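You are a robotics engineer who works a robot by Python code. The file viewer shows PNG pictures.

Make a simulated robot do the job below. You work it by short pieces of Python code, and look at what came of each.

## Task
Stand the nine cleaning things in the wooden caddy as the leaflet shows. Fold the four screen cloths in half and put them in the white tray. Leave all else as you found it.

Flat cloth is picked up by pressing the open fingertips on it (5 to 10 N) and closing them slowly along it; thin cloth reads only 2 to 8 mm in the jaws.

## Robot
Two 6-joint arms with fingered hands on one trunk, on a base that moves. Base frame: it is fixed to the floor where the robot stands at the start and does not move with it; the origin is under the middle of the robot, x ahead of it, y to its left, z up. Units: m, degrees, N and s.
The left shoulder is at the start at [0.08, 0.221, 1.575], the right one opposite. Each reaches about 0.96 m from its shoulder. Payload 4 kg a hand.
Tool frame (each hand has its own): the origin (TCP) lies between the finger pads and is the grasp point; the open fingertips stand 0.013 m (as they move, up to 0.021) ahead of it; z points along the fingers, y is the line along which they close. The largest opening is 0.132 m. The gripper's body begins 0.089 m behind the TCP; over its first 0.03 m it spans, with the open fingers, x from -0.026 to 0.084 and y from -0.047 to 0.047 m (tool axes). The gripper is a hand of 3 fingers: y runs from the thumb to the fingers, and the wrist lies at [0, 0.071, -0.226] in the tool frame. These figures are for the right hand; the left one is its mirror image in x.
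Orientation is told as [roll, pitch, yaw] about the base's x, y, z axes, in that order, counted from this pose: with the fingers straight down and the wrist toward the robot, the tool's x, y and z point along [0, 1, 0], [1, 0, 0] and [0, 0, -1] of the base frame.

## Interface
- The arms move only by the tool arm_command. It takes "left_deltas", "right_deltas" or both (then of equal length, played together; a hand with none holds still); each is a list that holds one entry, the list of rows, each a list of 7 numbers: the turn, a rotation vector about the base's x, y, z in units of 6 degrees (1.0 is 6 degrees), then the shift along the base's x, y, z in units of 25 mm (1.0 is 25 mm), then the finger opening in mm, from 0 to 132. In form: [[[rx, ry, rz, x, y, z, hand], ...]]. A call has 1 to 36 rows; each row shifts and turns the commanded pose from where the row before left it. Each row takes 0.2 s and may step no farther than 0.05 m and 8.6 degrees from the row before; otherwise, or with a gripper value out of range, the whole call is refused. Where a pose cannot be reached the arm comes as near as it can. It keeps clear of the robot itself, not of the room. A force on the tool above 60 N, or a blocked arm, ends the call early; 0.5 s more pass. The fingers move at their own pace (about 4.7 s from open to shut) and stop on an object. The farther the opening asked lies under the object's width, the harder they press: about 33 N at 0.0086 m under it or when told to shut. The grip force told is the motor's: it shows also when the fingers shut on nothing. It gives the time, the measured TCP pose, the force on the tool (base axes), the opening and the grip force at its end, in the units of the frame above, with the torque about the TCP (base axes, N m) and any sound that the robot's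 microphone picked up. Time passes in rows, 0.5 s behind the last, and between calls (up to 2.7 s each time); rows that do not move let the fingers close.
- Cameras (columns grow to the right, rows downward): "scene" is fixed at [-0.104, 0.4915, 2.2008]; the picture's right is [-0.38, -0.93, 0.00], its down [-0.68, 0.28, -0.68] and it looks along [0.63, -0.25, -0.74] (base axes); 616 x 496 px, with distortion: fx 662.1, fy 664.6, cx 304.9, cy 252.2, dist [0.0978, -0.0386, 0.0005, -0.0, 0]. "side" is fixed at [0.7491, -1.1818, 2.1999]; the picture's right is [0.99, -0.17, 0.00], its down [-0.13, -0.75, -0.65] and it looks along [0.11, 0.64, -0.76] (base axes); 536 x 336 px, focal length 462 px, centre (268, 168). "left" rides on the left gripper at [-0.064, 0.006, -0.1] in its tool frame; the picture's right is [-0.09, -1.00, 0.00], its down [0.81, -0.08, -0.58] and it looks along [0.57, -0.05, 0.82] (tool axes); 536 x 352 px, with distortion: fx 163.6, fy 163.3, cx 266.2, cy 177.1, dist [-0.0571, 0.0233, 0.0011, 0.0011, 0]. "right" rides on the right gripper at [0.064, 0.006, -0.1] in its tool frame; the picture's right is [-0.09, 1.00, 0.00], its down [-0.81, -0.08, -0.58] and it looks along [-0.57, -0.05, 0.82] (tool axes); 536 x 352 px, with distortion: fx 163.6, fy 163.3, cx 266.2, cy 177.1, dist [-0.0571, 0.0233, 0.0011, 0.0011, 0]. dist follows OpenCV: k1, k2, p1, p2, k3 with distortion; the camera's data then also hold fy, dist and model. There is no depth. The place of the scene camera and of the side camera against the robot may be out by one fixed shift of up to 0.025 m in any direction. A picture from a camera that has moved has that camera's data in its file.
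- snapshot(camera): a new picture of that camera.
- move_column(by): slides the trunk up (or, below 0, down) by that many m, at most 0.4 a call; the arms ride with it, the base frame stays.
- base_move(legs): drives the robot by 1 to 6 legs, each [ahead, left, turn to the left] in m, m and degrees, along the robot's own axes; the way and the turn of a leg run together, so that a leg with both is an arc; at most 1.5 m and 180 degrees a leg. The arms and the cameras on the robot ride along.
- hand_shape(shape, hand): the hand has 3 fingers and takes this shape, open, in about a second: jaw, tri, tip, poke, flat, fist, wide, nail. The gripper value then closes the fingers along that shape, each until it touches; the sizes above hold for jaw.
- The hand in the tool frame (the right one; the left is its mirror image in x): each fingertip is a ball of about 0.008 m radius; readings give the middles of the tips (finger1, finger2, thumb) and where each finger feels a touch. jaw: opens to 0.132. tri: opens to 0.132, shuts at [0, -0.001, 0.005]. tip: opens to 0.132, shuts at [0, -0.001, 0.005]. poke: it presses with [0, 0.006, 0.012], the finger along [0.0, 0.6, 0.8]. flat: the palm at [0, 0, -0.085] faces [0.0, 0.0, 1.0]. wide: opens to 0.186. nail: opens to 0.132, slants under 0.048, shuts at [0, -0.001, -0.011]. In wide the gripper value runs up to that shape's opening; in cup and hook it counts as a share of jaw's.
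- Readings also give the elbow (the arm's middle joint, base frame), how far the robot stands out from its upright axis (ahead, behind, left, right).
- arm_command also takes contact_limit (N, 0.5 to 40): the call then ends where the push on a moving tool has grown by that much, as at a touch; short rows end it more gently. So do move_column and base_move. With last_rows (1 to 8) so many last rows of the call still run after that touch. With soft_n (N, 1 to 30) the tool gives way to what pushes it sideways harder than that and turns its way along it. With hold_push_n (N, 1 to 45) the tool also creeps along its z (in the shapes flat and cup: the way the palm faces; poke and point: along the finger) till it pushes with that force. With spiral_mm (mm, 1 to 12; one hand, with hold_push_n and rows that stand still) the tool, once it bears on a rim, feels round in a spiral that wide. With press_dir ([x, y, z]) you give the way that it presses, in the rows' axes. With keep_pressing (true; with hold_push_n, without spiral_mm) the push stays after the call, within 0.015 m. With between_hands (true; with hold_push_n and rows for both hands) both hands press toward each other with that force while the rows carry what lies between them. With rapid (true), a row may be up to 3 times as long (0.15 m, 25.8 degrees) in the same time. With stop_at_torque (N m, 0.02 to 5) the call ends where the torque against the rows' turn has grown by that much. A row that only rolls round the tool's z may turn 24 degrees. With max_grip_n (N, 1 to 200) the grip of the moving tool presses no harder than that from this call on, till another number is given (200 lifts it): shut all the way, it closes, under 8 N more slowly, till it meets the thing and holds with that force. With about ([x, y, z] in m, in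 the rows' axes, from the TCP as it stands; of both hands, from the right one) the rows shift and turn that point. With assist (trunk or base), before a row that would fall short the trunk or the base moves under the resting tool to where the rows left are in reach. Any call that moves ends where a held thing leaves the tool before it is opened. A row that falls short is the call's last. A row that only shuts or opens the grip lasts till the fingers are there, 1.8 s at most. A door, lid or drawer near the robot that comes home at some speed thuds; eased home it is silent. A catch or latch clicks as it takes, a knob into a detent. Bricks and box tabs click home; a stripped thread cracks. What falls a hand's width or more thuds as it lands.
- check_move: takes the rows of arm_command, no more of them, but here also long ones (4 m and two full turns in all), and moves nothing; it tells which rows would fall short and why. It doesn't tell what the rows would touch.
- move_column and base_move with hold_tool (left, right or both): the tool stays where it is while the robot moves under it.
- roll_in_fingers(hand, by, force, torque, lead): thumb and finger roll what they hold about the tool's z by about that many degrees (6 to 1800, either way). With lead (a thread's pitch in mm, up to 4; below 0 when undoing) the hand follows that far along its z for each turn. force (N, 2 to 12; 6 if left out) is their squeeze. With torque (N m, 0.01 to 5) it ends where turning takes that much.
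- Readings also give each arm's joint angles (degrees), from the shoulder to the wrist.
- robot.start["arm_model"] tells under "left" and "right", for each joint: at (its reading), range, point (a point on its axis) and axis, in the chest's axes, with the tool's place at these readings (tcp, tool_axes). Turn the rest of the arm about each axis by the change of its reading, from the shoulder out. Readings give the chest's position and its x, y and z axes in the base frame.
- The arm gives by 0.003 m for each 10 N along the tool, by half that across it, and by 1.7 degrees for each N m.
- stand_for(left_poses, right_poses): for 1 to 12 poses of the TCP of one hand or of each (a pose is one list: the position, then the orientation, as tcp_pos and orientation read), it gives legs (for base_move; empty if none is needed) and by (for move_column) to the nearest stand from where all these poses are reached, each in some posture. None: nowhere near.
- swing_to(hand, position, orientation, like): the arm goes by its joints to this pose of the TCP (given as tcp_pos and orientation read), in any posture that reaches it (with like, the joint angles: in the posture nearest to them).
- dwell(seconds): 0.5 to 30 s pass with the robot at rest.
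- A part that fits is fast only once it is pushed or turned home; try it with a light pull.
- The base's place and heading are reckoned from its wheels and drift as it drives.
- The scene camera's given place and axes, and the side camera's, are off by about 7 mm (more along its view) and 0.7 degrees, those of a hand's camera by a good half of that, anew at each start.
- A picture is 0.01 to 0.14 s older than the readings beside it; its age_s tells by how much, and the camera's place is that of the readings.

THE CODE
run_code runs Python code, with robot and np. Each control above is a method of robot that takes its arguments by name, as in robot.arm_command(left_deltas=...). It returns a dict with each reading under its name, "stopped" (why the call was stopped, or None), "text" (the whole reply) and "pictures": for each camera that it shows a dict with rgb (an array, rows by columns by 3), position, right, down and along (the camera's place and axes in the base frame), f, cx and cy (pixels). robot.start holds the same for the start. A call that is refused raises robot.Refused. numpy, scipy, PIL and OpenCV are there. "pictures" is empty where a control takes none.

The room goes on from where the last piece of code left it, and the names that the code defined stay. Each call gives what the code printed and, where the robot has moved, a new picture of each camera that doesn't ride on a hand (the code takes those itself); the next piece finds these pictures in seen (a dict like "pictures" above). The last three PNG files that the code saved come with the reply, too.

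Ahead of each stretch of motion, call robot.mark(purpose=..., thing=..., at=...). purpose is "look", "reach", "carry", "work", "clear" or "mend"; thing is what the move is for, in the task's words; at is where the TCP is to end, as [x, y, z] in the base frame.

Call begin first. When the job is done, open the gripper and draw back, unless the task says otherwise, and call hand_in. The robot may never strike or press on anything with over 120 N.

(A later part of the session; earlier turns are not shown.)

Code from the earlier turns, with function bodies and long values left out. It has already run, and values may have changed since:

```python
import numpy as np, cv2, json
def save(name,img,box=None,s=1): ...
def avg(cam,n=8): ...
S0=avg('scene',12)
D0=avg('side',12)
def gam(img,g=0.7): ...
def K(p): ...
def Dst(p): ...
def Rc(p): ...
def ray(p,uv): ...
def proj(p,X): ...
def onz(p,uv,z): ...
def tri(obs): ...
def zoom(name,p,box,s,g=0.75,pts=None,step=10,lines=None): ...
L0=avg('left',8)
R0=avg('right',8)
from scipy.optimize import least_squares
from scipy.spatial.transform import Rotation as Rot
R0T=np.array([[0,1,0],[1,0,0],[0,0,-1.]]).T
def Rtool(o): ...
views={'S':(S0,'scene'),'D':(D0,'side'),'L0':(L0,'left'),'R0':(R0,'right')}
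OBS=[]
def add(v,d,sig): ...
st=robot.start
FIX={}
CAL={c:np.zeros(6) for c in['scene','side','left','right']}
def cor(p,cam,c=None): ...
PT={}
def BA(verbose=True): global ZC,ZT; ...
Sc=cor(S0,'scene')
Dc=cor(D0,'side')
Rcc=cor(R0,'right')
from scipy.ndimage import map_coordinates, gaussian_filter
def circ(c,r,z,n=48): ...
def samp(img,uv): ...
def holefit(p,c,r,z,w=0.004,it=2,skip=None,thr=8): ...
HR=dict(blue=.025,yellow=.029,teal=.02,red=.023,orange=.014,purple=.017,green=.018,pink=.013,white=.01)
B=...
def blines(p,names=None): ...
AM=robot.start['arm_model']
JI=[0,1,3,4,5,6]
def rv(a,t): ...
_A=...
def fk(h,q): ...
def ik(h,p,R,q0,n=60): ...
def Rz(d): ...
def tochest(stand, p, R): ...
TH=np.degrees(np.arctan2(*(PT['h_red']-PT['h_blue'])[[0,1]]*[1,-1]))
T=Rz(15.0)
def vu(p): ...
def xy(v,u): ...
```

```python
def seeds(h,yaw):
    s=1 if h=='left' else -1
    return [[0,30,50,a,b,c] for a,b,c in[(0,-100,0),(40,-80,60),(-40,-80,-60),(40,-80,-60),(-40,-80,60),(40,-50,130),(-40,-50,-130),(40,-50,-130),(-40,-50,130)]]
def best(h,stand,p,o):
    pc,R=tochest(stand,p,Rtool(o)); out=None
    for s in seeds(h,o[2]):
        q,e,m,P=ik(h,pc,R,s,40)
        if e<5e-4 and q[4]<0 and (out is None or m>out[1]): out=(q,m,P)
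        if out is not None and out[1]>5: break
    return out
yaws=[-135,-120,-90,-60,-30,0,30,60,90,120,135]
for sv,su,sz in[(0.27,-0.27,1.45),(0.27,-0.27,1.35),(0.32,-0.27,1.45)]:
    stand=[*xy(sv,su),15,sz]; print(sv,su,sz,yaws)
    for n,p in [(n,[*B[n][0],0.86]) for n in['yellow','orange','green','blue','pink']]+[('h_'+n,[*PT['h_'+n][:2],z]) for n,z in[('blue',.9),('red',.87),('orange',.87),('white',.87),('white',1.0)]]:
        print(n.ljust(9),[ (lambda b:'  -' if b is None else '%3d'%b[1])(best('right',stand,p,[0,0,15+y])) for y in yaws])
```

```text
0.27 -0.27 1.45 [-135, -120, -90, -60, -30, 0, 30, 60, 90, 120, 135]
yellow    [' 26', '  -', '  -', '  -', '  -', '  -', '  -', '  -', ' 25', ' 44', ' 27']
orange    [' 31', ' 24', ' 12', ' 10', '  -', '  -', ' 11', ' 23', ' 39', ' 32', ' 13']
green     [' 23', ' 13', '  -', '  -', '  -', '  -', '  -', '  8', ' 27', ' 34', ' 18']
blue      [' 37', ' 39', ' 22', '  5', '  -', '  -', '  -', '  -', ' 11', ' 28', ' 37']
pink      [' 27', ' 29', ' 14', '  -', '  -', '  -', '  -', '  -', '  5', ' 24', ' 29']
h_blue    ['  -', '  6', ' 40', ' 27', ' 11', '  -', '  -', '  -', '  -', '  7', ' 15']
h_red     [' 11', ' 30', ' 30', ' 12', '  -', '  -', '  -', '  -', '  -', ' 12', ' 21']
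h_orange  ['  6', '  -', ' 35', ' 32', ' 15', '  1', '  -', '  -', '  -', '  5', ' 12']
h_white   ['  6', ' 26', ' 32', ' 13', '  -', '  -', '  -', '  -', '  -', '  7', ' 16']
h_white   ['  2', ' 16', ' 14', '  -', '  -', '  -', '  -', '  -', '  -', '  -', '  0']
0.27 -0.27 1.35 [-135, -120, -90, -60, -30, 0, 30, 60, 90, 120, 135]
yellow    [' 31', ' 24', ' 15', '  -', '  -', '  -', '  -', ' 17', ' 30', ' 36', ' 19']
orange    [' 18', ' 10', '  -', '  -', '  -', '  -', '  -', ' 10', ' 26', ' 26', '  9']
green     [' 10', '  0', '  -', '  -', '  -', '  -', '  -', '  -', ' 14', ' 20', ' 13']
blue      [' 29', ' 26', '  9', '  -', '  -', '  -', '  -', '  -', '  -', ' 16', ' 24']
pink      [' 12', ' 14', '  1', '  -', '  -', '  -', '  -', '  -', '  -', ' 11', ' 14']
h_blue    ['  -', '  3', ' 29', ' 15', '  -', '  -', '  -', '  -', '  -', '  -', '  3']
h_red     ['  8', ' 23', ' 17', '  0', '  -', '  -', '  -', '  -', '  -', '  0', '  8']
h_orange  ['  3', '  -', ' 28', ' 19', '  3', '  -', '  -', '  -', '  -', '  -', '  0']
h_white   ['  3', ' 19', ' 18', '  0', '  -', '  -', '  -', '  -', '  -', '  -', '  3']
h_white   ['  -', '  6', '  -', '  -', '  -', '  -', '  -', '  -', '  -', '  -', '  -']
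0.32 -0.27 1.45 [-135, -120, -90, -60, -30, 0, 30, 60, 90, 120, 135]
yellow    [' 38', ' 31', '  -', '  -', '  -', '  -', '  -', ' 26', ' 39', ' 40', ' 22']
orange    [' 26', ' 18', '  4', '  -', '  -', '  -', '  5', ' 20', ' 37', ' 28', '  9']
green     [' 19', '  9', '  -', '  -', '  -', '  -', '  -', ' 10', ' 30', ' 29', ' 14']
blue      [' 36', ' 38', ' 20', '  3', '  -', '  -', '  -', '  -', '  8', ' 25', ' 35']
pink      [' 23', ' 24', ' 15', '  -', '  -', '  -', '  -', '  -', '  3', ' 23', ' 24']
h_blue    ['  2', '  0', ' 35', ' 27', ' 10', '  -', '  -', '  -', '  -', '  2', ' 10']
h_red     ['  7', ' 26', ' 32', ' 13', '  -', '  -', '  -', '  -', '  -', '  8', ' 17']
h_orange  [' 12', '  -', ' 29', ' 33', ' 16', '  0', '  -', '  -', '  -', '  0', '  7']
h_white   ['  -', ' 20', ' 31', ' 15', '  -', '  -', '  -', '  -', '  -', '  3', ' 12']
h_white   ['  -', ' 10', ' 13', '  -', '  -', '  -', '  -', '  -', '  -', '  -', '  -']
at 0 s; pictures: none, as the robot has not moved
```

```python
import itertools,time
t0=time.time()
res=[]
tg=[([*B['yellow'][0],.85],[-105,-120,-135]),([*B['yellow'][0],.99],[-105,-120,-135]),([*B['orange'][0],.86],[-105,-120]),([*B['green'][0],.98],[-105,-120]),([*B['pink'][0],.95],[-105,-90]),([*PT['h_blue'][:2],.9],[-90]),([*PT['h_orange'][:2],.86],[-90]),([*PT['h_white'][:2],.97],[-90]),([*B['white'][0],.855],[-90,-60])]
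for sv,su,sh,sz in itertools.product([0.27,0.32],[-0.25,-0.32,-0.39],[15,0],[1.40,1.45,1.5]):
    stand=[*xy(sv,su),sh,sz]; ms=[]
    for p,ys in tg:
        m=-1
        for y in ys:
            pc,R=tochest(stand,p,Rtool([0,0,15+y])); q,e,mm,_=ik('right',pc,R,[0,30,50,45,-75,-90],30)
            if e>5e-4: q,e,mm,_=ik('right',pc,R,[0,30,50,-45,-75,90],30)
            if e<5e-4: m=max(m,mm)
        ms.append(m)
    res.append((min(ms),sv,su,sh,sz,np.round(ms)))
for r in sorted(res,key=lambda r:-r[0])[:10]: print(r)
print(time.time()-t0)
for sz in(1.25,1.35,1.45):
  for d,z in[(0.42,.815),(0.42,.98),(0.55,.815),(0.7,.815),(0.7,.98),(0.8,.83)]:
    out=[]
    for o in([0,0,180],[0,-30,180],[0,30,180],[0,0,0]):
        b=best('right',[0,0,0,sz],[d,-0.095,z],o); out.append(None if b is None else (b[0].round().astype(int).tolist(),int(b[1]),round(b[2][2][2]+sz,2)))
    print(sz,d,z,out)
```

```text
(np.float64(6.372940125513736), 0.32, -0.32, 15, 1.5, array([43., 28., 26.,  6., 19., 37., 32., 28., 25.]))
(np.float64(2.712539807192499), 0.27, -0.32, 15, 1.45, array([38., 27., 24.,  3., 18., 39., 34., 22., 31.]))
(np.float64(1.3653329375284358), 0.32, -0.39, 15, 1.4, array([35., 18., 16.,  1.,  9., 28., 22., 21., 24.]))
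(-1, 0.27, -0.25, 15, 1.4, array([36., 22., 17., -1.,  3., 35., 34.,  9., 36.]))
(-1, 0.27, -0.25, 15, 1.45, array([-1., 28., 25., -1., 10., 42., 38., 17., 43.]))
(-1, 0.27, -0.25, 15, 1.5, array([-1., 34., 30.,  3., 17., 46., 42., 24., 44.]))
(-1, 0.27, -0.25, 0, 1.4, array([-1., 31., 25., -1.,  5., 37., 39., 10., 41.]))
(-1, 0.27, -0.25, 0, 1.45, array([-1., 31., 23.,  2., 12., 44., 43., 16., 37.]))
(-1, 0.27, -0.25, 0, 1.5, array([-1., -1., -1.,  8., 19., 51., 47., 23., -1.]))
(-1, 0.27, -0.32, 15, 1.4, array([39., 22., 18., -1., 11., 35., 30., 15., 34.]))
8.037847518920898
1.25 0.42 0.815 [([-25, -6, 132, -16, -88, -160], 11, np.float64(0.87)), ([-18, 10, 113, -3, -114, -164], 1, np.float64(0.89)), ([-37, -26, 135, -44, -54, -136], 11, np.float64(0.9)), None]
1.25 0.42 0.98 [None, None, None, None]
1.25 0.55 0.815 [([-17, 11, 111, -11, -84, -165], 6, np.float64(0.89)), ([-13, 28, 86, -2, -105, -167], 4, np.float64(0.94)), ([-23, -7, 120, -29, -49, -152], 20, np.float64(0.87)), None]
1.25 0.7 0.815 [([-13, 32, 79, -9, -72, -168], 4, np.float64(0.95)), ([-10, 60, 28, -2, -78, -169], 2, np.float64(1.1)), ([-16, 14, 95, -22, -42, -158], 14, np.float64(0.9)), None]
1.25 0.7 0.98 [([-13, 43, 89, -8, -93, -171], 1, np.float64(1.0)), ([-10, 63, 48, -2, -102, -170], 1, np.float64(1.12)), ([-16, 25, 109, -16, -66, -168], 4, np.float64(0.93)), None]
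1.25 0.8 0.83 [([-11, 52, 46, -8, -58, -167], 4, np.float64(1.05)), None, ([-13, 30, 74, -21, -36, -159], 13, np.float64(0.94)), None]
1.35 0.42 0.815 [([-25, -12, 119, -17, -71, -155], 17, np.float64(0.98)), ([-18, 5, 102, -3, -98, -163], 8, np.float64(0.98)), ([-37, -27, 119, -56, -43, -118], 27, np.float64(1.0)), None]
1.35 0.42 0.98 [([-25, 0, 138, -16, -101, -164], 8, np.float64(0.98)), None, ([-37, -21, 144, -39, -63, -146], 3, np.float64(0.99)), None]
1.35 0.55 0.815 [([-17, 6, 100, -12, -68, -162], 9, np.float64(0.98)), ([-13, 25, 74, -2, -90, -167], 5, np.float64(1.03)), ([-23, -9, 106, -40, -35, -138], 34, np.float64(0.97)), None]
1.35 0.7 0.815 [([-13, 30, 66, -10, -57, -165], 7, np.float64(1.04)), None, ([-16, 13, 80, -33, -28, -145], 26, np.float64(0.99)), None]
1.35 0.7 0.98 [([-13, 35, 84, -8, -81, -169], 3, np.float64(1.07)), ([-10, 59, 41, -2, -90, -170], 2, np.float64(1.19)), ([-16, 17, 102, -19, -52, -163], 9, np.float64(1.0)), None]
1.35 0.8 0.83 [None, None, ([-13, 30, 57, -35, -21, -142], 29, np.float64(1.05)), None]
1.45 0.42 0.815 [([-25, -13, 103, -19, -55, -149], 22, np.float64(1.08)), ([-18, 5, 86, -3, -81, -162], 9, np.float64(1.08)), ([-37, -24, 100, -74, -36, -95], 42, np.float64(1.09)), None]
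1.45 0.42 0.98 [([-25, -9, 128, -16, -82, -158], 13, np.float64(1.07)), ([-18, 8, 110, -3, -108, -164], 6, np.float64(1.08)), ([-37, -27, 130, -48, -49, -130], 17, np.float64(1.1)), None]
1.45 0.55 0.815 [([-17, 6, 83, -14, -52, -158], 14, np.float64(1.08)), ([-13, 27, 54, -2, -72, -166], 5, np.float64(1.13)), ([-23, -7, 87, -63, -24, -111], 58, np.float64(1.07)), None]
1.45 0.7 0.815 [([-13, 34, 42, -14, -37, -159], 12, np.float64(1.16)), None, ([-16, 17, 58, -70, -16, -105], 55, np.float64(1.1)), None]
1.45 0.7 0.98 [([-13, 31, 75, -9, -67, -167], 5, np.float64(1.15)), None, ([-16, 13, 91, -25, -37, -155], 17, np.float64(1.09)), None]
1.45 0.8 0.83 [None, None, None, None]
at 0 s; pictures: none, as the robot has not moved
```

```python
from scipy.interpolate import PchipInterpolator
ST=robot.start
def upd(r):
    global ST; ST=r; return r
def pose(h): return np.array(ST[h+'_tcp_pos'],float),Rtool(ST[h+'_orientation'])
def ori(h,yaw_near=0):
    o=np.array(ST[h+'_orientation'],float); o[2]+=360*np.round((yaw_near-o[2])/360); return o
GAP={'left':132.,'right':132.}
def curve(h,wps,smooth=True):
    # wps: list of (pos, orient); returns dense pos, euler
    p0,_=pose(h); o0=ori(h,wps[0][1][2])
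    W=np.array([np.r_[p0,o0]]+[np.r_[p,o] for p,o in wps],float)
    d=np.sqrt((np.diff(W[:,:3],axis=0)**2).sum(1)+((np.diff(W[:,3:],axis=0)*0.004)**2).sum(1))+1e-6
    s=np.r_[0,np.cumsum(d)]; ss=np.linspace(0,s[-1],400)
    return PchipInterpolator(s,W)(ss) if smooth else np.stack([np.interp(ss,s,W[:,k]) for k in range(6)],1)
def cost(C,v,w): return np.r_[0,np.cumsum(np.maximum(np.linalg.norm(np.diff(C[:,:3],axis=0),axis=1)/v,np.linalg.norm(np.diff(C[:,3:],axis=0),axis=1)/w)+1e-9)]
def prof(n,a=2.5,b=3.0):
    k=np.arange(n)+.5; sp=np.minimum(1,np.minimum(k/a+.1,(n-k)/b+.05)); return np.r_[0,np.cumsum(sp)]
def torows(Q,g):
    rows=[]
    for i in range(1,len(Q)):
        dr=Rot.from_matrix(Rtool(Q[i,3:])@Rtool(Q[i-1,3:]).T).as_rotvec(degrees=True)/6
        rows.append([*map(float,dr),*map(float,(Q[i,:3]-Q[i-1,:3])/.025),float(g[i-1] if np.ndim(g) else g)])
    return rows
def plan(v=0.04,w=7.5,nmin=2,smooth=True,**H):
    # H: hand=(wps,gap)
    Cs={h:curve(h,x[0],smooth) for h,x in H.items()}; cs={h:cost(C,v,w) for h,C in Cs.items()}
    need=max(c[-1] for c in cs.values()); n=nmin
    while prof(n)[-1]<need: n+=1
    pr=prof(n)/prof(n)[-1]; out={};Qs={}
    for h in H:
        Q=np.stack([np.interp(pr*cs[h][-1],cs[h],Cs[h][:,k]) for k in range(6)],1); Qs[h]=Q
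        g=GAP[h] if H[h][1] is None else H[h][1]
        out[h+'_deltas']=[torows(Q,g)]
    return out,Qs
def curstand():
    c=ST['chest position']; x,y,hd=ST['robot x, y, heading']; return [x,y,hd,c[2]]
def sim(Qs,stand=None):
    stand=stand or curstand()
    for h,Q in Qs.items():
        q=np.array(ST[h+'_joint angles'])[JI]; ms=[];es=[];ez=[]
        for x in Q:
            pc,R=tochest(stand,x[:3],Rtool(x[3:])); q,e,m,Pj=ik(h,pc,R,q); ms.append(m);es.append(e);ez.append(Pj[2][2]+stand[3])
        print(h,'rows',len(Q)-1,'min margin %.0f at %d'%(min(ms),np.argmin(ms)),'max err %.4f'%max(es),'elbow z %.2f'%min(ez),'q end',q.round())
def show(r,hs=('left','right')):
    print('t',r['time_s'],'stopped',r['stopped'],'base',r.get('robot x, y, heading'),'chest z',r['chest position'][2])
    for h in hs: print(' ',h,r[h+'_tcp_pos'],r[h+'_orientation'],'F',r[h+'_contact_force'],'T',r[h+'_torque'],'gap',r[h+'_finger_gap'],'grip',r[h+'_gripper_force'],'q',r[h+'_joint angles'])
def run(out,hs=None,**kw):
    r=upd(robot.arm_command(**out,**kw))
    for k,vv in out.items(): GAP[k.split('_')[0]]=vv[0][-1][6]
    show(r,hs or [k.split('_')[0] for k in out]); return r
out,Qs=plan(right=([([0.545,-0.20,0.99],[0,0,-35]),([0.55,-0.38,1.11],[0,0,-118])],85),left=([([0.555,0.31,0.99],[0,0,-35]),([0.38,0.50,1.11],[0,0,-115])],132))
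sim(Qs); print(robot.check_move(**out)['text'])
```

```text
right rows 19 min margin 0 at 1 max err 0.0632 elbow z 1.23 q end [  27.   19.   94.   42. -107.  106.]
left rows 19 min margin 0 at 3 max err 0.0312 elbow z 1.20 q end [  38.   -1.  121.  -17.  -83. -157.]
left hand would fall short: row 3, 4, 5, 6, 7, 8, 9, 10, 11, 12, 13, 14, 15, 16 (row 3: joint 5 at its end (1 is at the shoulder); short by 0.009 m and 3.0 degrees; another posture of the arm reaches the last pose; with assist the robot looks for a place from which the rows are in reach)
right hand would fall short: row 2, 3, 4, 5, 6, 7, 8, 9, 10, 11, 12, 13, 14, 15, 16, 17 (row 2: joint 5 at its end (1 is at the shoulder); short by 0.013 m and 5.0 degrees; another posture of the arm reaches the last pose; with assist the robot looks for a place from which the rows are in reach)
left fingertips at the last pose, as now bent (base frame): [[0.336, 0.438, 1.107], [0.358, 0.428, 1.107], [0.41, 0.568, 1.107]]
right fingertips at the last pose, as now bent (base frame): [[0.524, -0.451, 1.106], [0.503, -0.44, 1.106], [0.584, -0.314, 1.107]]
at 0 s; pictures: scene, side
```

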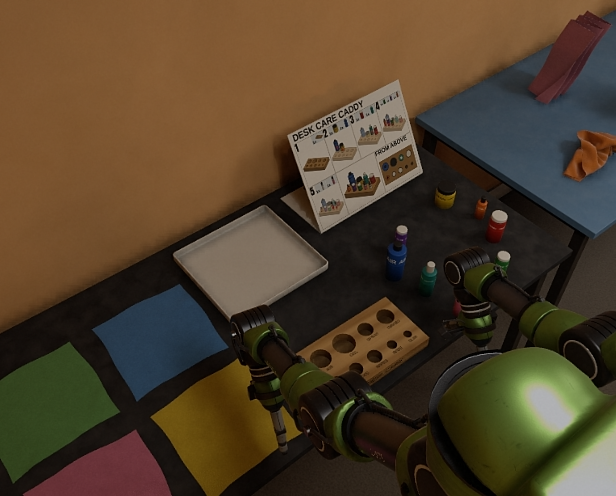

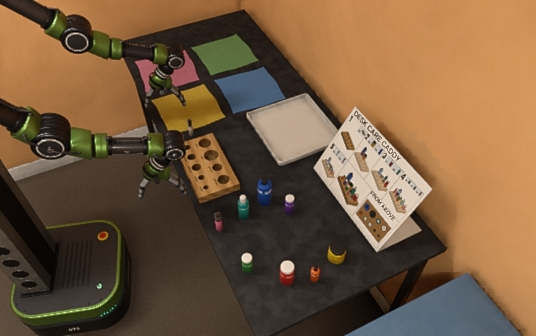

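```python
out,Qs=plan(right=([([0.535,-0.18,0.96],[0,-10,-35]),([0.53,-0.25,1.03],[0,-12,-80]),([0.55,-0.38,1.11],[0,0,-118])],85),left=([([0.555,0.30,0.97],[0,-12,-25]),([0.49,0.38,1.04],[0,-12,-65]),([0.38,0.50,1.11],[0,0,-110])],132))
sim(Qs); print(robot.check_move(**out)['text'])
print(xy(0.32,-0.32))
```

```text
right rows 19 min margin 0 at 2 max err 0.0070 elbow z 1.22 q end [  27.   19.   94.   42. -107.  106.]
left rows 19 min margin 0 at 6 max err 0.0012 elbow z 1.20 q end [  38.   -1.  120.  -20.  -85. -152.]
right hand would fall short: row 2, 3, 5, 8 (row 2: joint 5 at its end (1 is at the shoulder); short by 0.005 m and 3.0 degrees; another posture of the arm reaches the last pose; with assist the robot looks for a place from which the rows are in reach)
left fingertips at the last pose, as now bent (base frame): [[0.342, 0.434, 1.107], [0.364, 0.426, 1.107], [0.404, 0.57, 1.108]]
right fingertips at the last pose, as now bent (base frame): [[0.524, -0.451, 1.106], [0.503, -0.44, 1.106], [0.584, -0.314, 1.107]]
[ 0.39191836 -0.22627417]
at 0 s; pictures: scene, side
```

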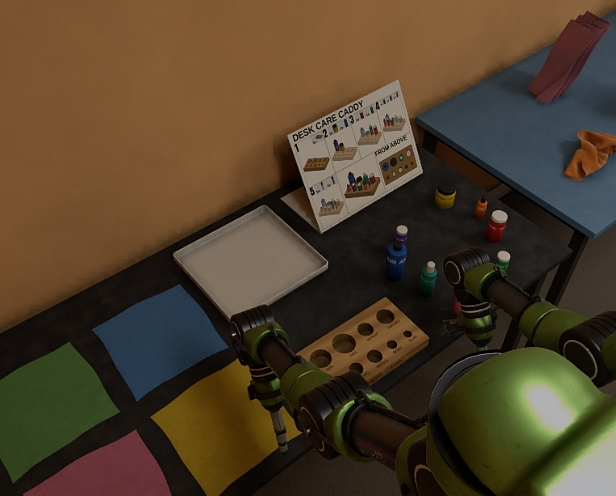

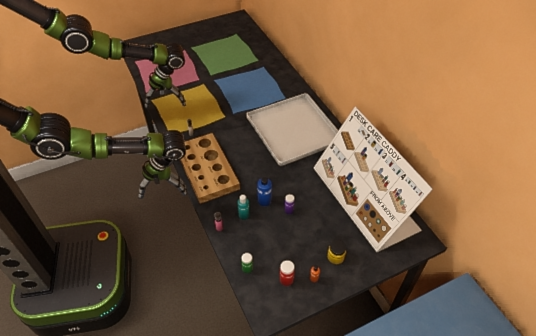

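```python
out,Qs=plan(right=([([0.535,-0.175,0.935],[0,-14,-20]),([0.525,-0.20,0.98],[0,-18,-55]),([0.53,-0.27,1.04],[0,-12,-90]),([0.55,-0.38,1.11],[0,0,-118])],85),left=([([0.555,0.30,0.97],[0,-14,-25]),([0.49,0.38,1.04],[0,-15,-65]),([0.38,0.50,1.11],[0,0,-110])],132))
sim(Qs); c=robot.check_move(**out); print(c['text'])
if 'fall short' not in c['text']:
    robot.mark(purpose='reach',thing='yellow gel jar',at=[0.55,-0.38,1.11])
    run(out)
    L1=avg('left',4);R1=avg('right',4)
    zoom('a.png',L1,(0,0,536,352),2,step=0); zoom('b.png',R1,(0,0,536,352),2,step=0)
```

```text
right rows 20 min margin 1 at 2 max err 0.0000 elbow z 1.21 q end [  27.   19.   94.   42. -107.  106.]
left rows 20 min margin 1 at 6 max err 0.0001 elbow z 1.20 q end [  38.   -1.  120.  -20.  -85. -152.]
every row is in reach
left fingertips at the last pose, as now bent (base frame): [[0.342, 0.434, 1.107], [0.364, 0.426, 1.107], [0.404, 0.57, 1.108]]
right fingertips at the last pose, as now bent (base frame): [[0.524, -0.451, 1.106], [0.503, -0.44, 1.106], [0.584, -0.314, 1.107]]
t 5.3 stopped None base [0.0008, -0.0019, 0.1] chest z 1.5748
  right [0.5492, -0.38, 1.1103] [-0.2, -0.2, -117.9] F [0.9, 3.3, -1.1] T [-0.48, 0.14, -0.06] gap 0.0835 grip 0.0 q [27.0, 19.3, 0.0, 94.6, 42.2, -107.6, 106.6]
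  left [0.3783, 0.4992, 1.1117] [0.1, 0.1, -109.9] F [-1.1, 0.2, 1.4] T [-0.13, -0.24, -0.05] gap 0.132 grip 0.2 q [38.0, -1.3, 0.0, 121.5, -20.0, -84.9, -152.4]
at 5 s; pictures: scene, side, a.png, b.png
```

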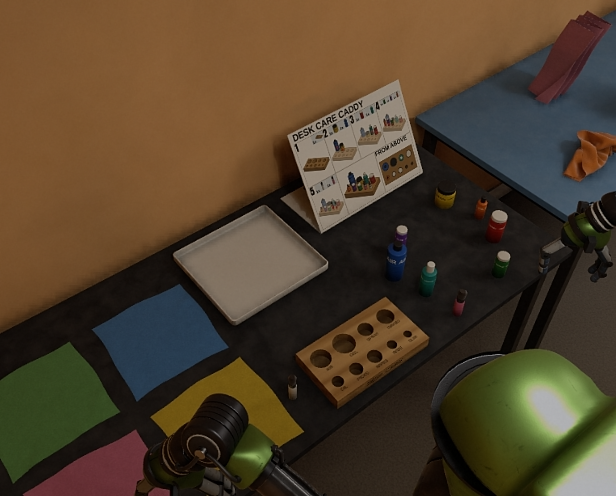

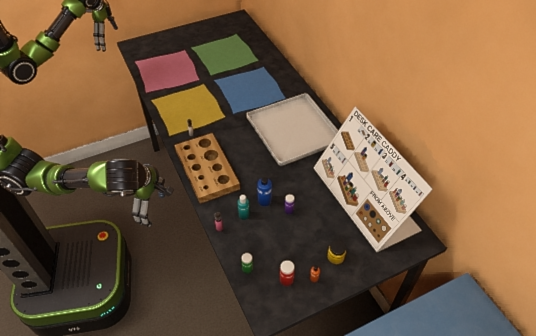

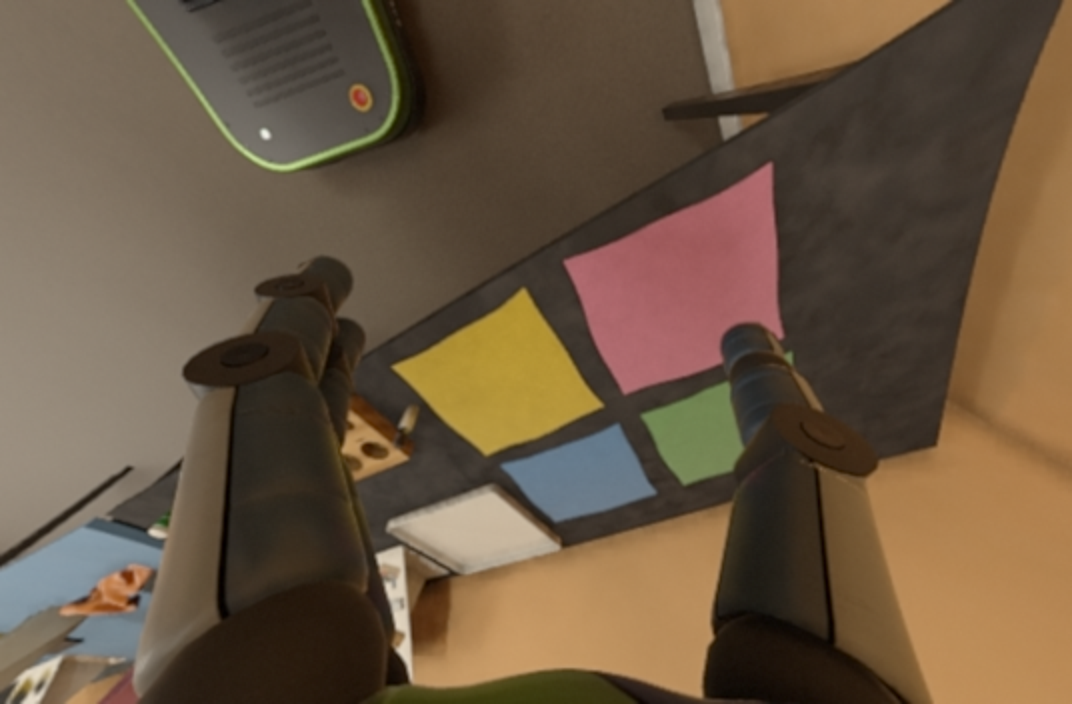

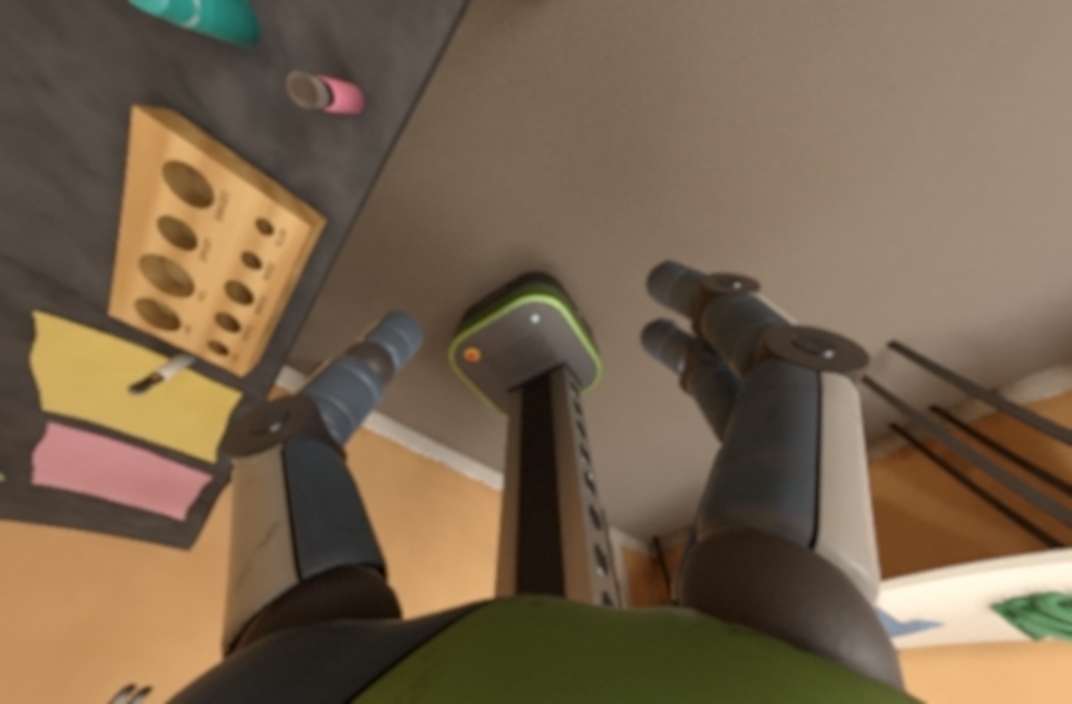

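```python
S1=avg('scene',10); D1=avg('side',10)
zoom('a.png',R1,(0,0,200,290),5,step=20,g=1)
zoom('b.png',L1,(170,70,410,300),5,step=20,g=1)
zoom('c.png',S1,(220,280,480,450),5,step=10)
```

```text
at 5 s; pictures: a.png, b.png, c.png
```

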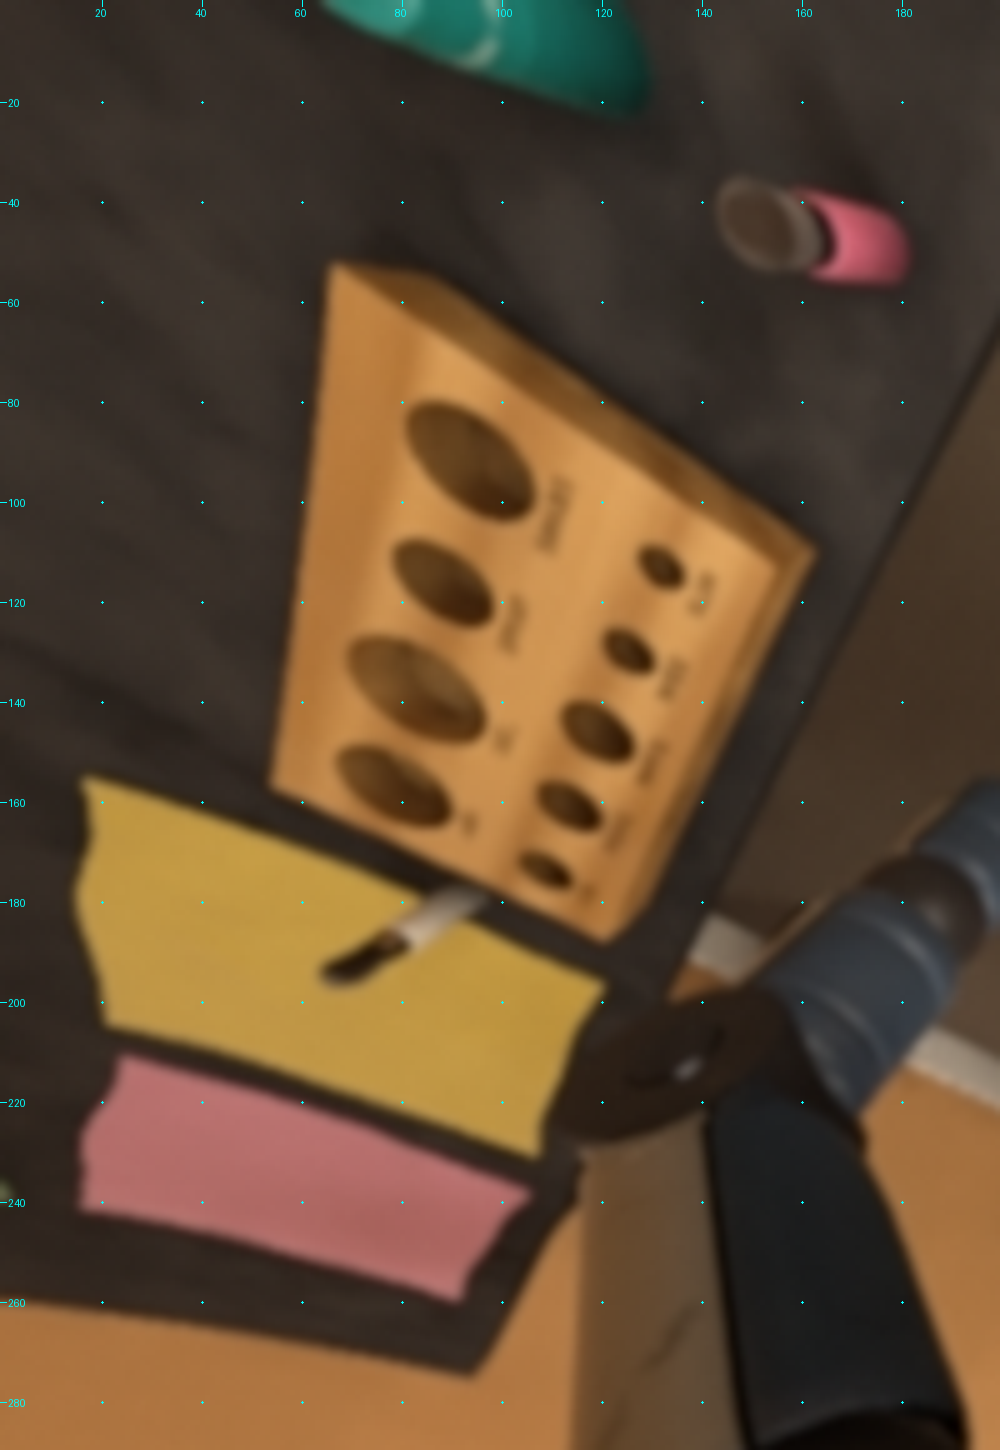

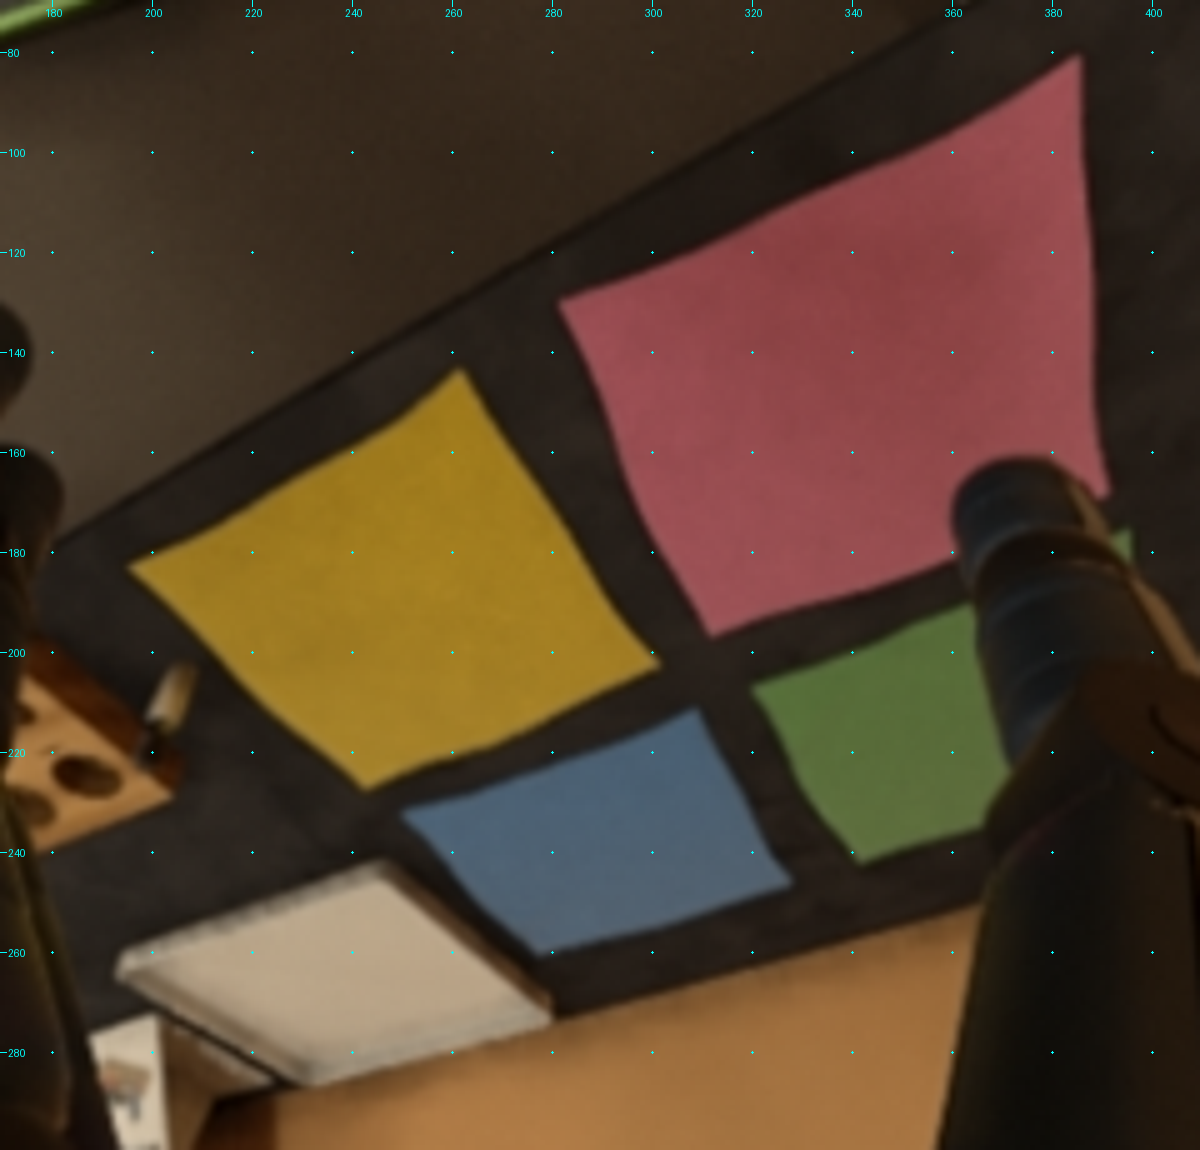

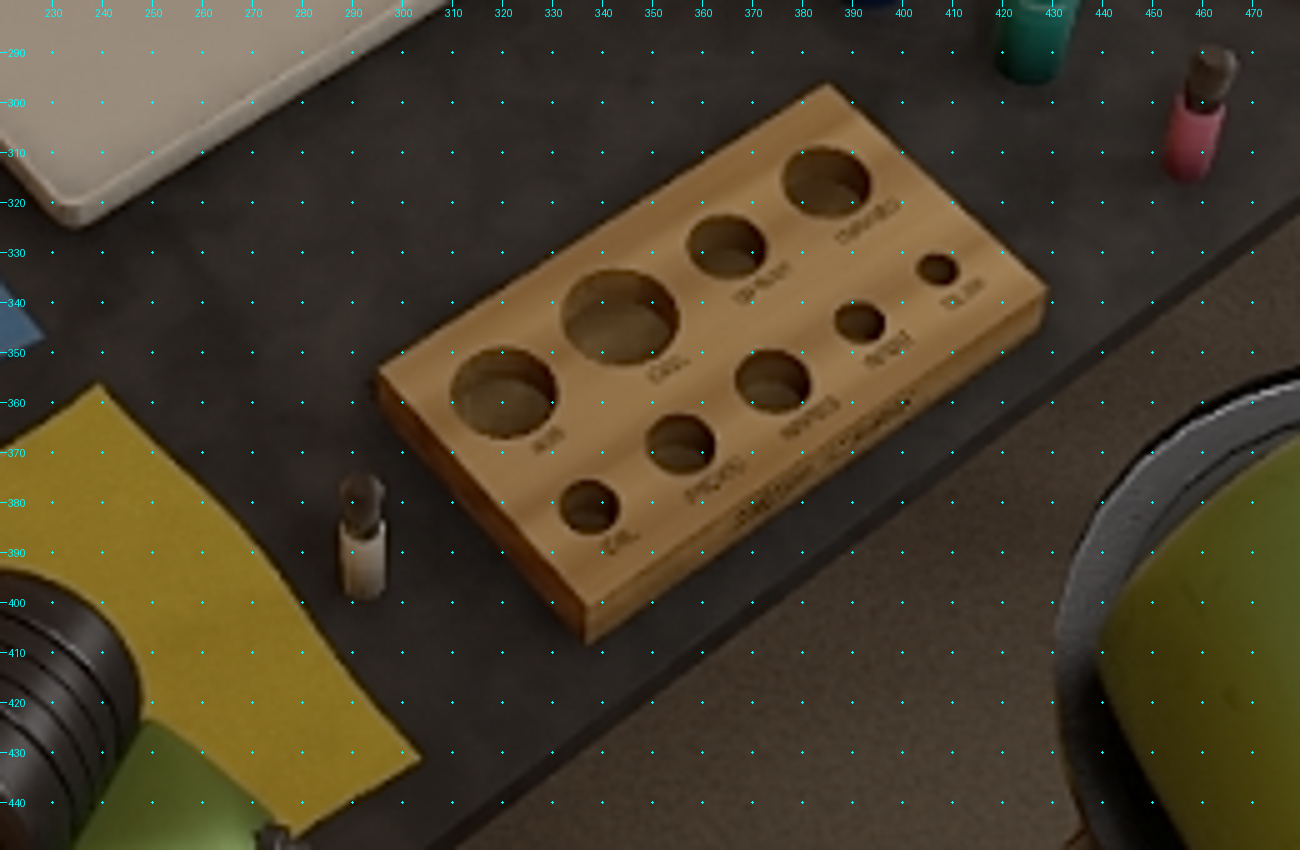

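```python
def z2p(box,s,d): return {k:(box[0]+x/s-.5,box[1]+y/s-.5) for k,(x,y) in d.items()}
views['R1']=(R1,'right'); views['L1']=(L1,'left')
add('R1',z2p((0,0),5,dict(c_fr=(331,260),c_fl=(268,788),c_nl=(608,944),t_cnr=(819,550),t_yfr=(81,775),t_ynr=(607,986),t_yfl=(104,1025),t_ynl=(540,1160),t_pfr=(120,1053),t_pnr=(533,1191),t_pnl=(462,1303),t_pfl=(79,1210),t_tablenl=(473,1378))),0.5)
add('L1',z2p((170,70),5,dict(t_ynr=(127,566),t_ynl=(461,367),t_yfl=(662,664),t_yfr=(365,792),t_pnr=(558,301),t_pnl=(1081,53),t_pfr=(711,637),t_bnr=(400,811),t_bnl=(697,707),t_bfl=(794,883),t_bfr=(538,957),t_gnr=(751,687),t_gfr=(861,864),t_gnl=(1130,528),c_fl=(175,797))),0.4)
add('S',z2p((220,280),5,dict(h_orange=(589.5,506.5),c_fl=(376,369),c_nl=(586,604),t_yfr=(98,382),t_ynr=(422,758))),0.4)
HR=dict(blue=.026,yellow=.029,teal=.02,red=.023,orange=.014,purple=.017,green=.0185,pink=.0125,white=.01)
def addholes(v,names,sig=0.3,w=0.005,pr=True):
    p=cor(*views[v]); d={}
    for n in names:
        o=holefit(p,PT['h_'+n],HR[n],ZC,w=w,it=3)
        if o is None: continue
        if pr: print(v,n,((o[0]-PT['h_'+n][:2])*1000).round(1),'dia %.1f res %.2f n %d'%(o[1]*2000,o[2]*1000,o[3]))
        d['h_'+n]=proj(p,[*o[0],ZC])[0]
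    add(v,d,sig)
addholes('R1',HR)
def tiplines(p,h,st):
    L=[]
    for t in st[h+'_fingertips']:
        X=np.array(st[h+'_tcp_pos'])+Rtool(st[h+'_orientation'])@np.array(t); d=X-p['position']; d/=np.linalg.norm(d)
        a=np.cross(d,[0,0,1.]);a/=np.linalg.norm(a);b=np.cross(d,a); an=np.linspace(0,2*np.pi,30)
        L.append(proj(p,X+0.008*(np.outer(np.cos(an),a)+np.outer(np.sin(an),b))))
    return L
BA()
ST1=ST
zoom('a.png',R1,(160,110,390,210),5,step=10,g=.7,lines=tiplines(cor(R1,'right'),'right',ST))
zoom('b.png',L1,(140,110,410,210),5,step=10,g=.6,lines=tiplines(cor(L1,'left'),'left',ST))
```

```text
R1 blue [-2.9 -0.3] dia 49.4 res 0.25 n 72
R1 yellow [-3. -0.] dia 55.9 res 0.14 n 72
R1 teal [-3.4 -0.2] dia 37.9 res 0.20 n 72
R1 red [-3.7  0.5] dia 44.0 res 0.09 n 72
R1 orange [-4.6  0.4] dia 25.7 res 0.20 n 72
R1 purple [-2.7  1.1] dia 31.2 res 0.15 n 72
R1 green [-2.8  1. ] dia 34.2 res 0.20 n 72
R1 pink [-2.8  1.1] dia 22.4 res 0.12 n 72
R1 white [-3.2  0.7] dia 19.0 res 0.09 n 72
S rms 0.16 {}
D rms 0.25 {}
L0 rms 0.2 {}
R0 rms 0.17 {}
R1 rms 0.22 {}
L1 rms 0.22 {}
ZT 0.8011111779975907 0.0027876558446124724 ZC 0.8361575161305755 0.002702781368056918 shift [-0.00203892 -0.00408082 -0.01495686]
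scene [ 0.11 -0.07  0.06] [ 5.3  8.9 23.1]
side [ 0.04 -0.06 -0.19] [-4.8 13.3 11.8]
left [-0.1   0.25  0.19] [-2.5  2.6  8.6]
right [ 0.   -0.09  0.13] [0.5 5.2 1.2]
blue [ 0.9    -0.1828  0.9243] [1.5 1.4 3.2]
c_fl [0.7413 0.1675 0.8362] [0.9 1.1 2.7]
c_fr [ 0.8167 -0.1135  0.8361] [1.1 1.  2.7]
c_nl [0.5873 0.1248 0.8362] [1.6 1.3 2.7]
c_nr [ 0.6624 -0.1561  0.8361] [0.9 0.8 2.7]
green [ 0.7984 -0.4467  0.8744] [1.6 1.5 3.3]
h_blue [0.7061 0.115  0.8361] [0.8 1.  2.7]
h_green [ 0.664  -0.0067  0.8362] [0.8 1.  2.7]
h_orange [0.6346 0.1027 0.8361] [0.8 1.  2.7]
h_pink [ 0.6785 -0.0606  0.8362] [0.8 0.9 2.7]
h_purple [0.6493 0.049  0.8362] [0.8 1.  2.7]
h_red [ 0.7597 -0.084   0.8361] [0.9 0.9 2.7]
h_teal [ 0.7426 -0.0203  0.8361] [0.8 1.  2.7]
h_white [ 0.692  -0.1103  0.8362] [0.9 0.8 2.7]
h_yellow [0.7246 0.0458 0.8361] [0.8 1.  2.7]
purple [ 0.9802 -0.2421  0.8799] [1.7 1.5 3.3]
red [ 0.9173 -0.5079  0.8899] [1.7 1.7 3.1]
t_bfl [1.0258 0.6063 0.8011] [1.6 1.5 2.9]
t_bfr [1.0873 0.3637 0.8013] [2.2 1.5 3. ]
t_bnl [0.7801 0.5456 0.8011] [1.3 1.1 2.9]
t_bnr [0.8421 0.304  0.801 ] [1.2 1.  2.9]
t_cnr [ 0.6618 -0.1558  0.8014] [0.9 0.8 2.9]
t_gfl [0.9329 0.9038 0.8011] [2.6 4.7 3. ]
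t_gfr [1.0098 0.6619 0.801 ] [1.7 1.6 2.9]
t_gnl [0.6903 0.8219 0.801 ] [1.3 1.4 2.9]
t_gnr [0.7695 0.585  0.8008] [1.3 1.1 2.9]
t_pfl [0.6595 0.8061 0.8015] [1.2 1.5 2.9]
t_pfr [0.7139 0.5618 0.8002] [1.  1.1 2.9]
t_pnl [0.4122 0.7533 0.8011] [1.  1.4 2.9]
t_pnr [0.4663 0.5092 0.8006] [0.9 1.1 2.9]
t_tablenl [0.3226 0.9205 0.8011] [2.7 6.3 3. ]
t_yfl [0.7305 0.5269 0.8012] [0.9 1.1 2.9]
t_yfr [0.8064 0.2884 0.802 ] [1.  0.9 2.9]
t_ynl [0.4886 0.4526 0.8012] [0.8 1.  2.9]
t_ynr [0.5634 0.2144 0.8012] [0.7 0.7 2.8]
teal [ 0.8157 -0.2347  0.9115] [1.4 1.4 3.1]
at 5 s; pictures: a.png, b.png
```

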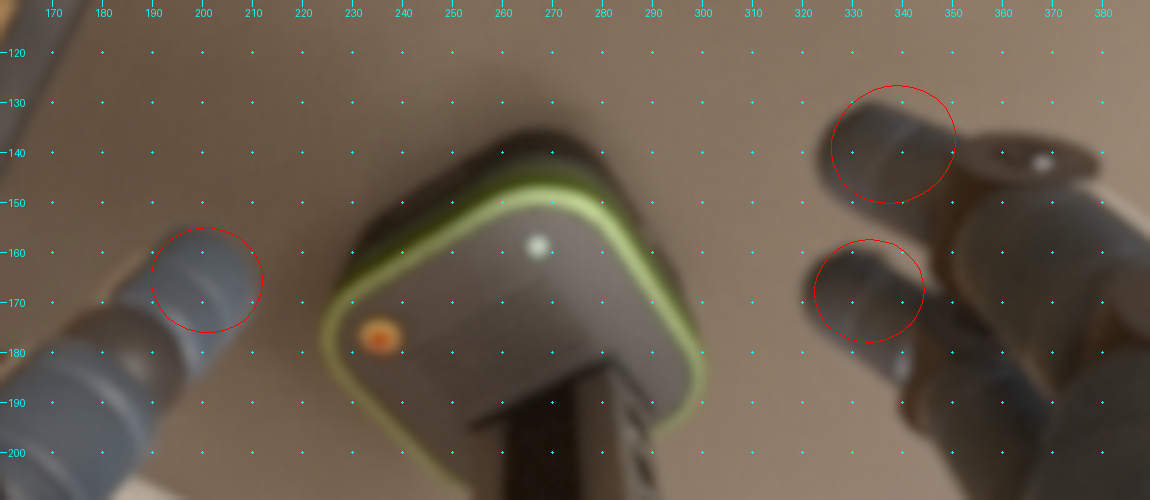

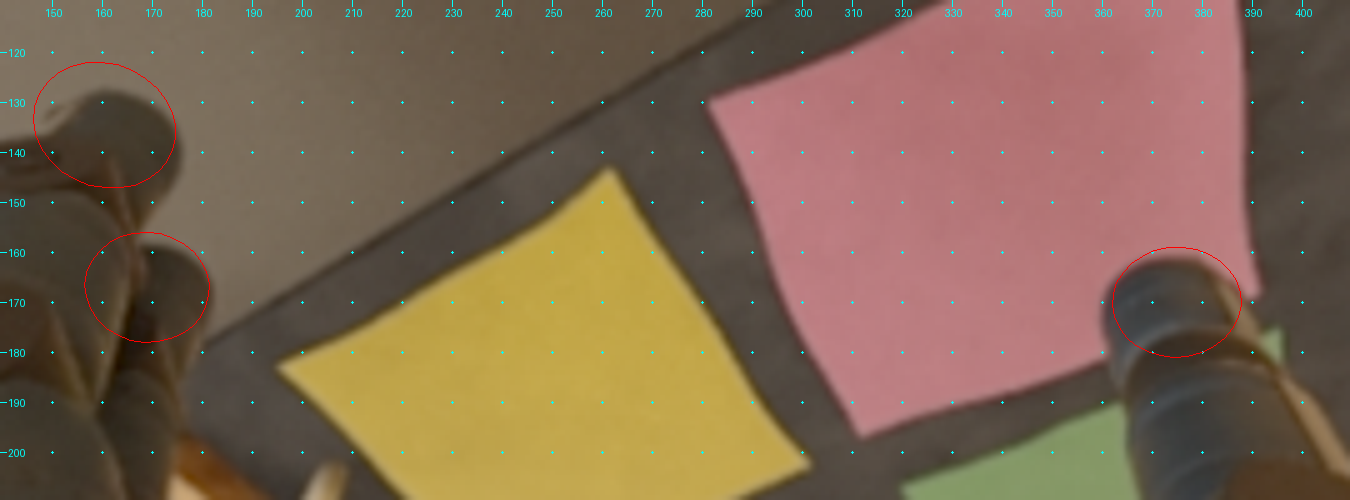

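```python
robot.mark(purpose='reach',thing='yellow gel jar',at=[1.02,-0.45,1.03])
r=upd(robot.base_move(legs=[[0.36,-0.274,15]])); show(r)
r=upd(robot.move_column(by=-0.08)); show(r); print(r['text'])
L2=avg('left',4);R2=avg('right',4); ST2=ST
zoom('a.png',L2,(0,0,536,352),2,step=0); zoom('b.png',R2,(0,0,536,352),2,step=0,lines=blines(cor(R2,'right')))
```

```text
t 7.9 stopped None base [0.3878, -0.2185, 15.9] chest z 1.5748
  left [0.6163, 0.3628, 1.1122] [-0.1, 0.1, -94.0] F [-1.4, -0.2, 1.7] T [-0.05, -0.31, -0.06] gap 0.132 grip 0.1 q [38.3, -1.5, 0.0, 121.8, -19.8, -84.9, -152.6]
  right [1.0221, -0.4359, 1.1087] [-0.4, -0.2, -102.0] F [-0.1, 3.1, -0.4] T [-0.47, -0.03, -0.07] gap 0.0835 grip 0.0 q [27.1, 19.0, 0.0, 95.2, 42.3, -107.9, 106.7]
t 9.4 stopped None base [0.3893, -0.2142, 16.0] chest z 1.4951
  left [0.6146, 0.3648, 1.0329] [0.1, 0.1, -94.0] F [-1.7, -0.2, 2.4] T [-0.07, -0.35, -0.06] gap 0.132 grip 0.0 q [38.0, -1.3, 0.0, 121.6, -20.0, -85.0, -152.5]
  right [1.0201, -0.434, 1.0308] [-0.2, -0.2, -102.0] F [0.5, 3.1, 0.1] T [-0.48, 0.06, -0.05] gap 0.0835 grip 0.2 q [26.9, 19.3, 0.0, 94.6, 42.2, -107.6, 106.6]
time_s: 9.4
left_tcp_pos: [0.6146, 0.3648, 1.0329]
left_orientation: [0.1, 0.1, -94.0]
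left_contact_force: [-1.7, -0.2, 2.4]
left_torque: [-0.07, -0.35, -0.06]
left_finger_gap: 0.132
left_gripper_force: 0.0
left_shape: jaw
left_fingertips: [[-0.0123, 0.0741, 0.0055], [0.0118, 0.0739, 0.0045], [-0.0002, -0.0748, 0.0041]]
left_joint angles: [38.0, -1.3, 0.0, 121.6, -20.0, -85.0, -152.5]
left_elbow: [0.421, 0.039, 1.119]
right_tcp_pos: [1.0201, -0.434, 1.0308]
right_orientation: [-0.2, -0.2, -102.0]
right_contact_force: [0.5, 3.1, 0.1]
right_torque: [-0.48, 0.06, -0.05]
right_finger_gap: 0.0835
right_gripper_force: 0.2
right_shape: jaw
right_fingertips: [[0.0123, 0.0496, 0.0046], [-0.0119, 0.0498, 0.0051], [0.0001, -0.051, 0.0037]]
right_joint angles: [26.9, 19.3, 0.0, 94.6, 42.2, -107.6, 106.6]
right_elbow: [0.681, -0.44, 1.154]
trunk travel left (down, up): [-0.747, 0.093]
robot x, y, heading: [0.3893, -0.2142, 16.0]
stands out: [0.63, 0.29, 0.58, 0.5]
chest position: [0.3906, -0.2182, 1.4951]
chest axes: [[0.9618, 0.2738, -0.0025], [-0.2738, 0.9618, 0.0001], [0.0025, 0.0006, 1.0]]
at 9 s; pictures: scene, side, a.png, b.png
```

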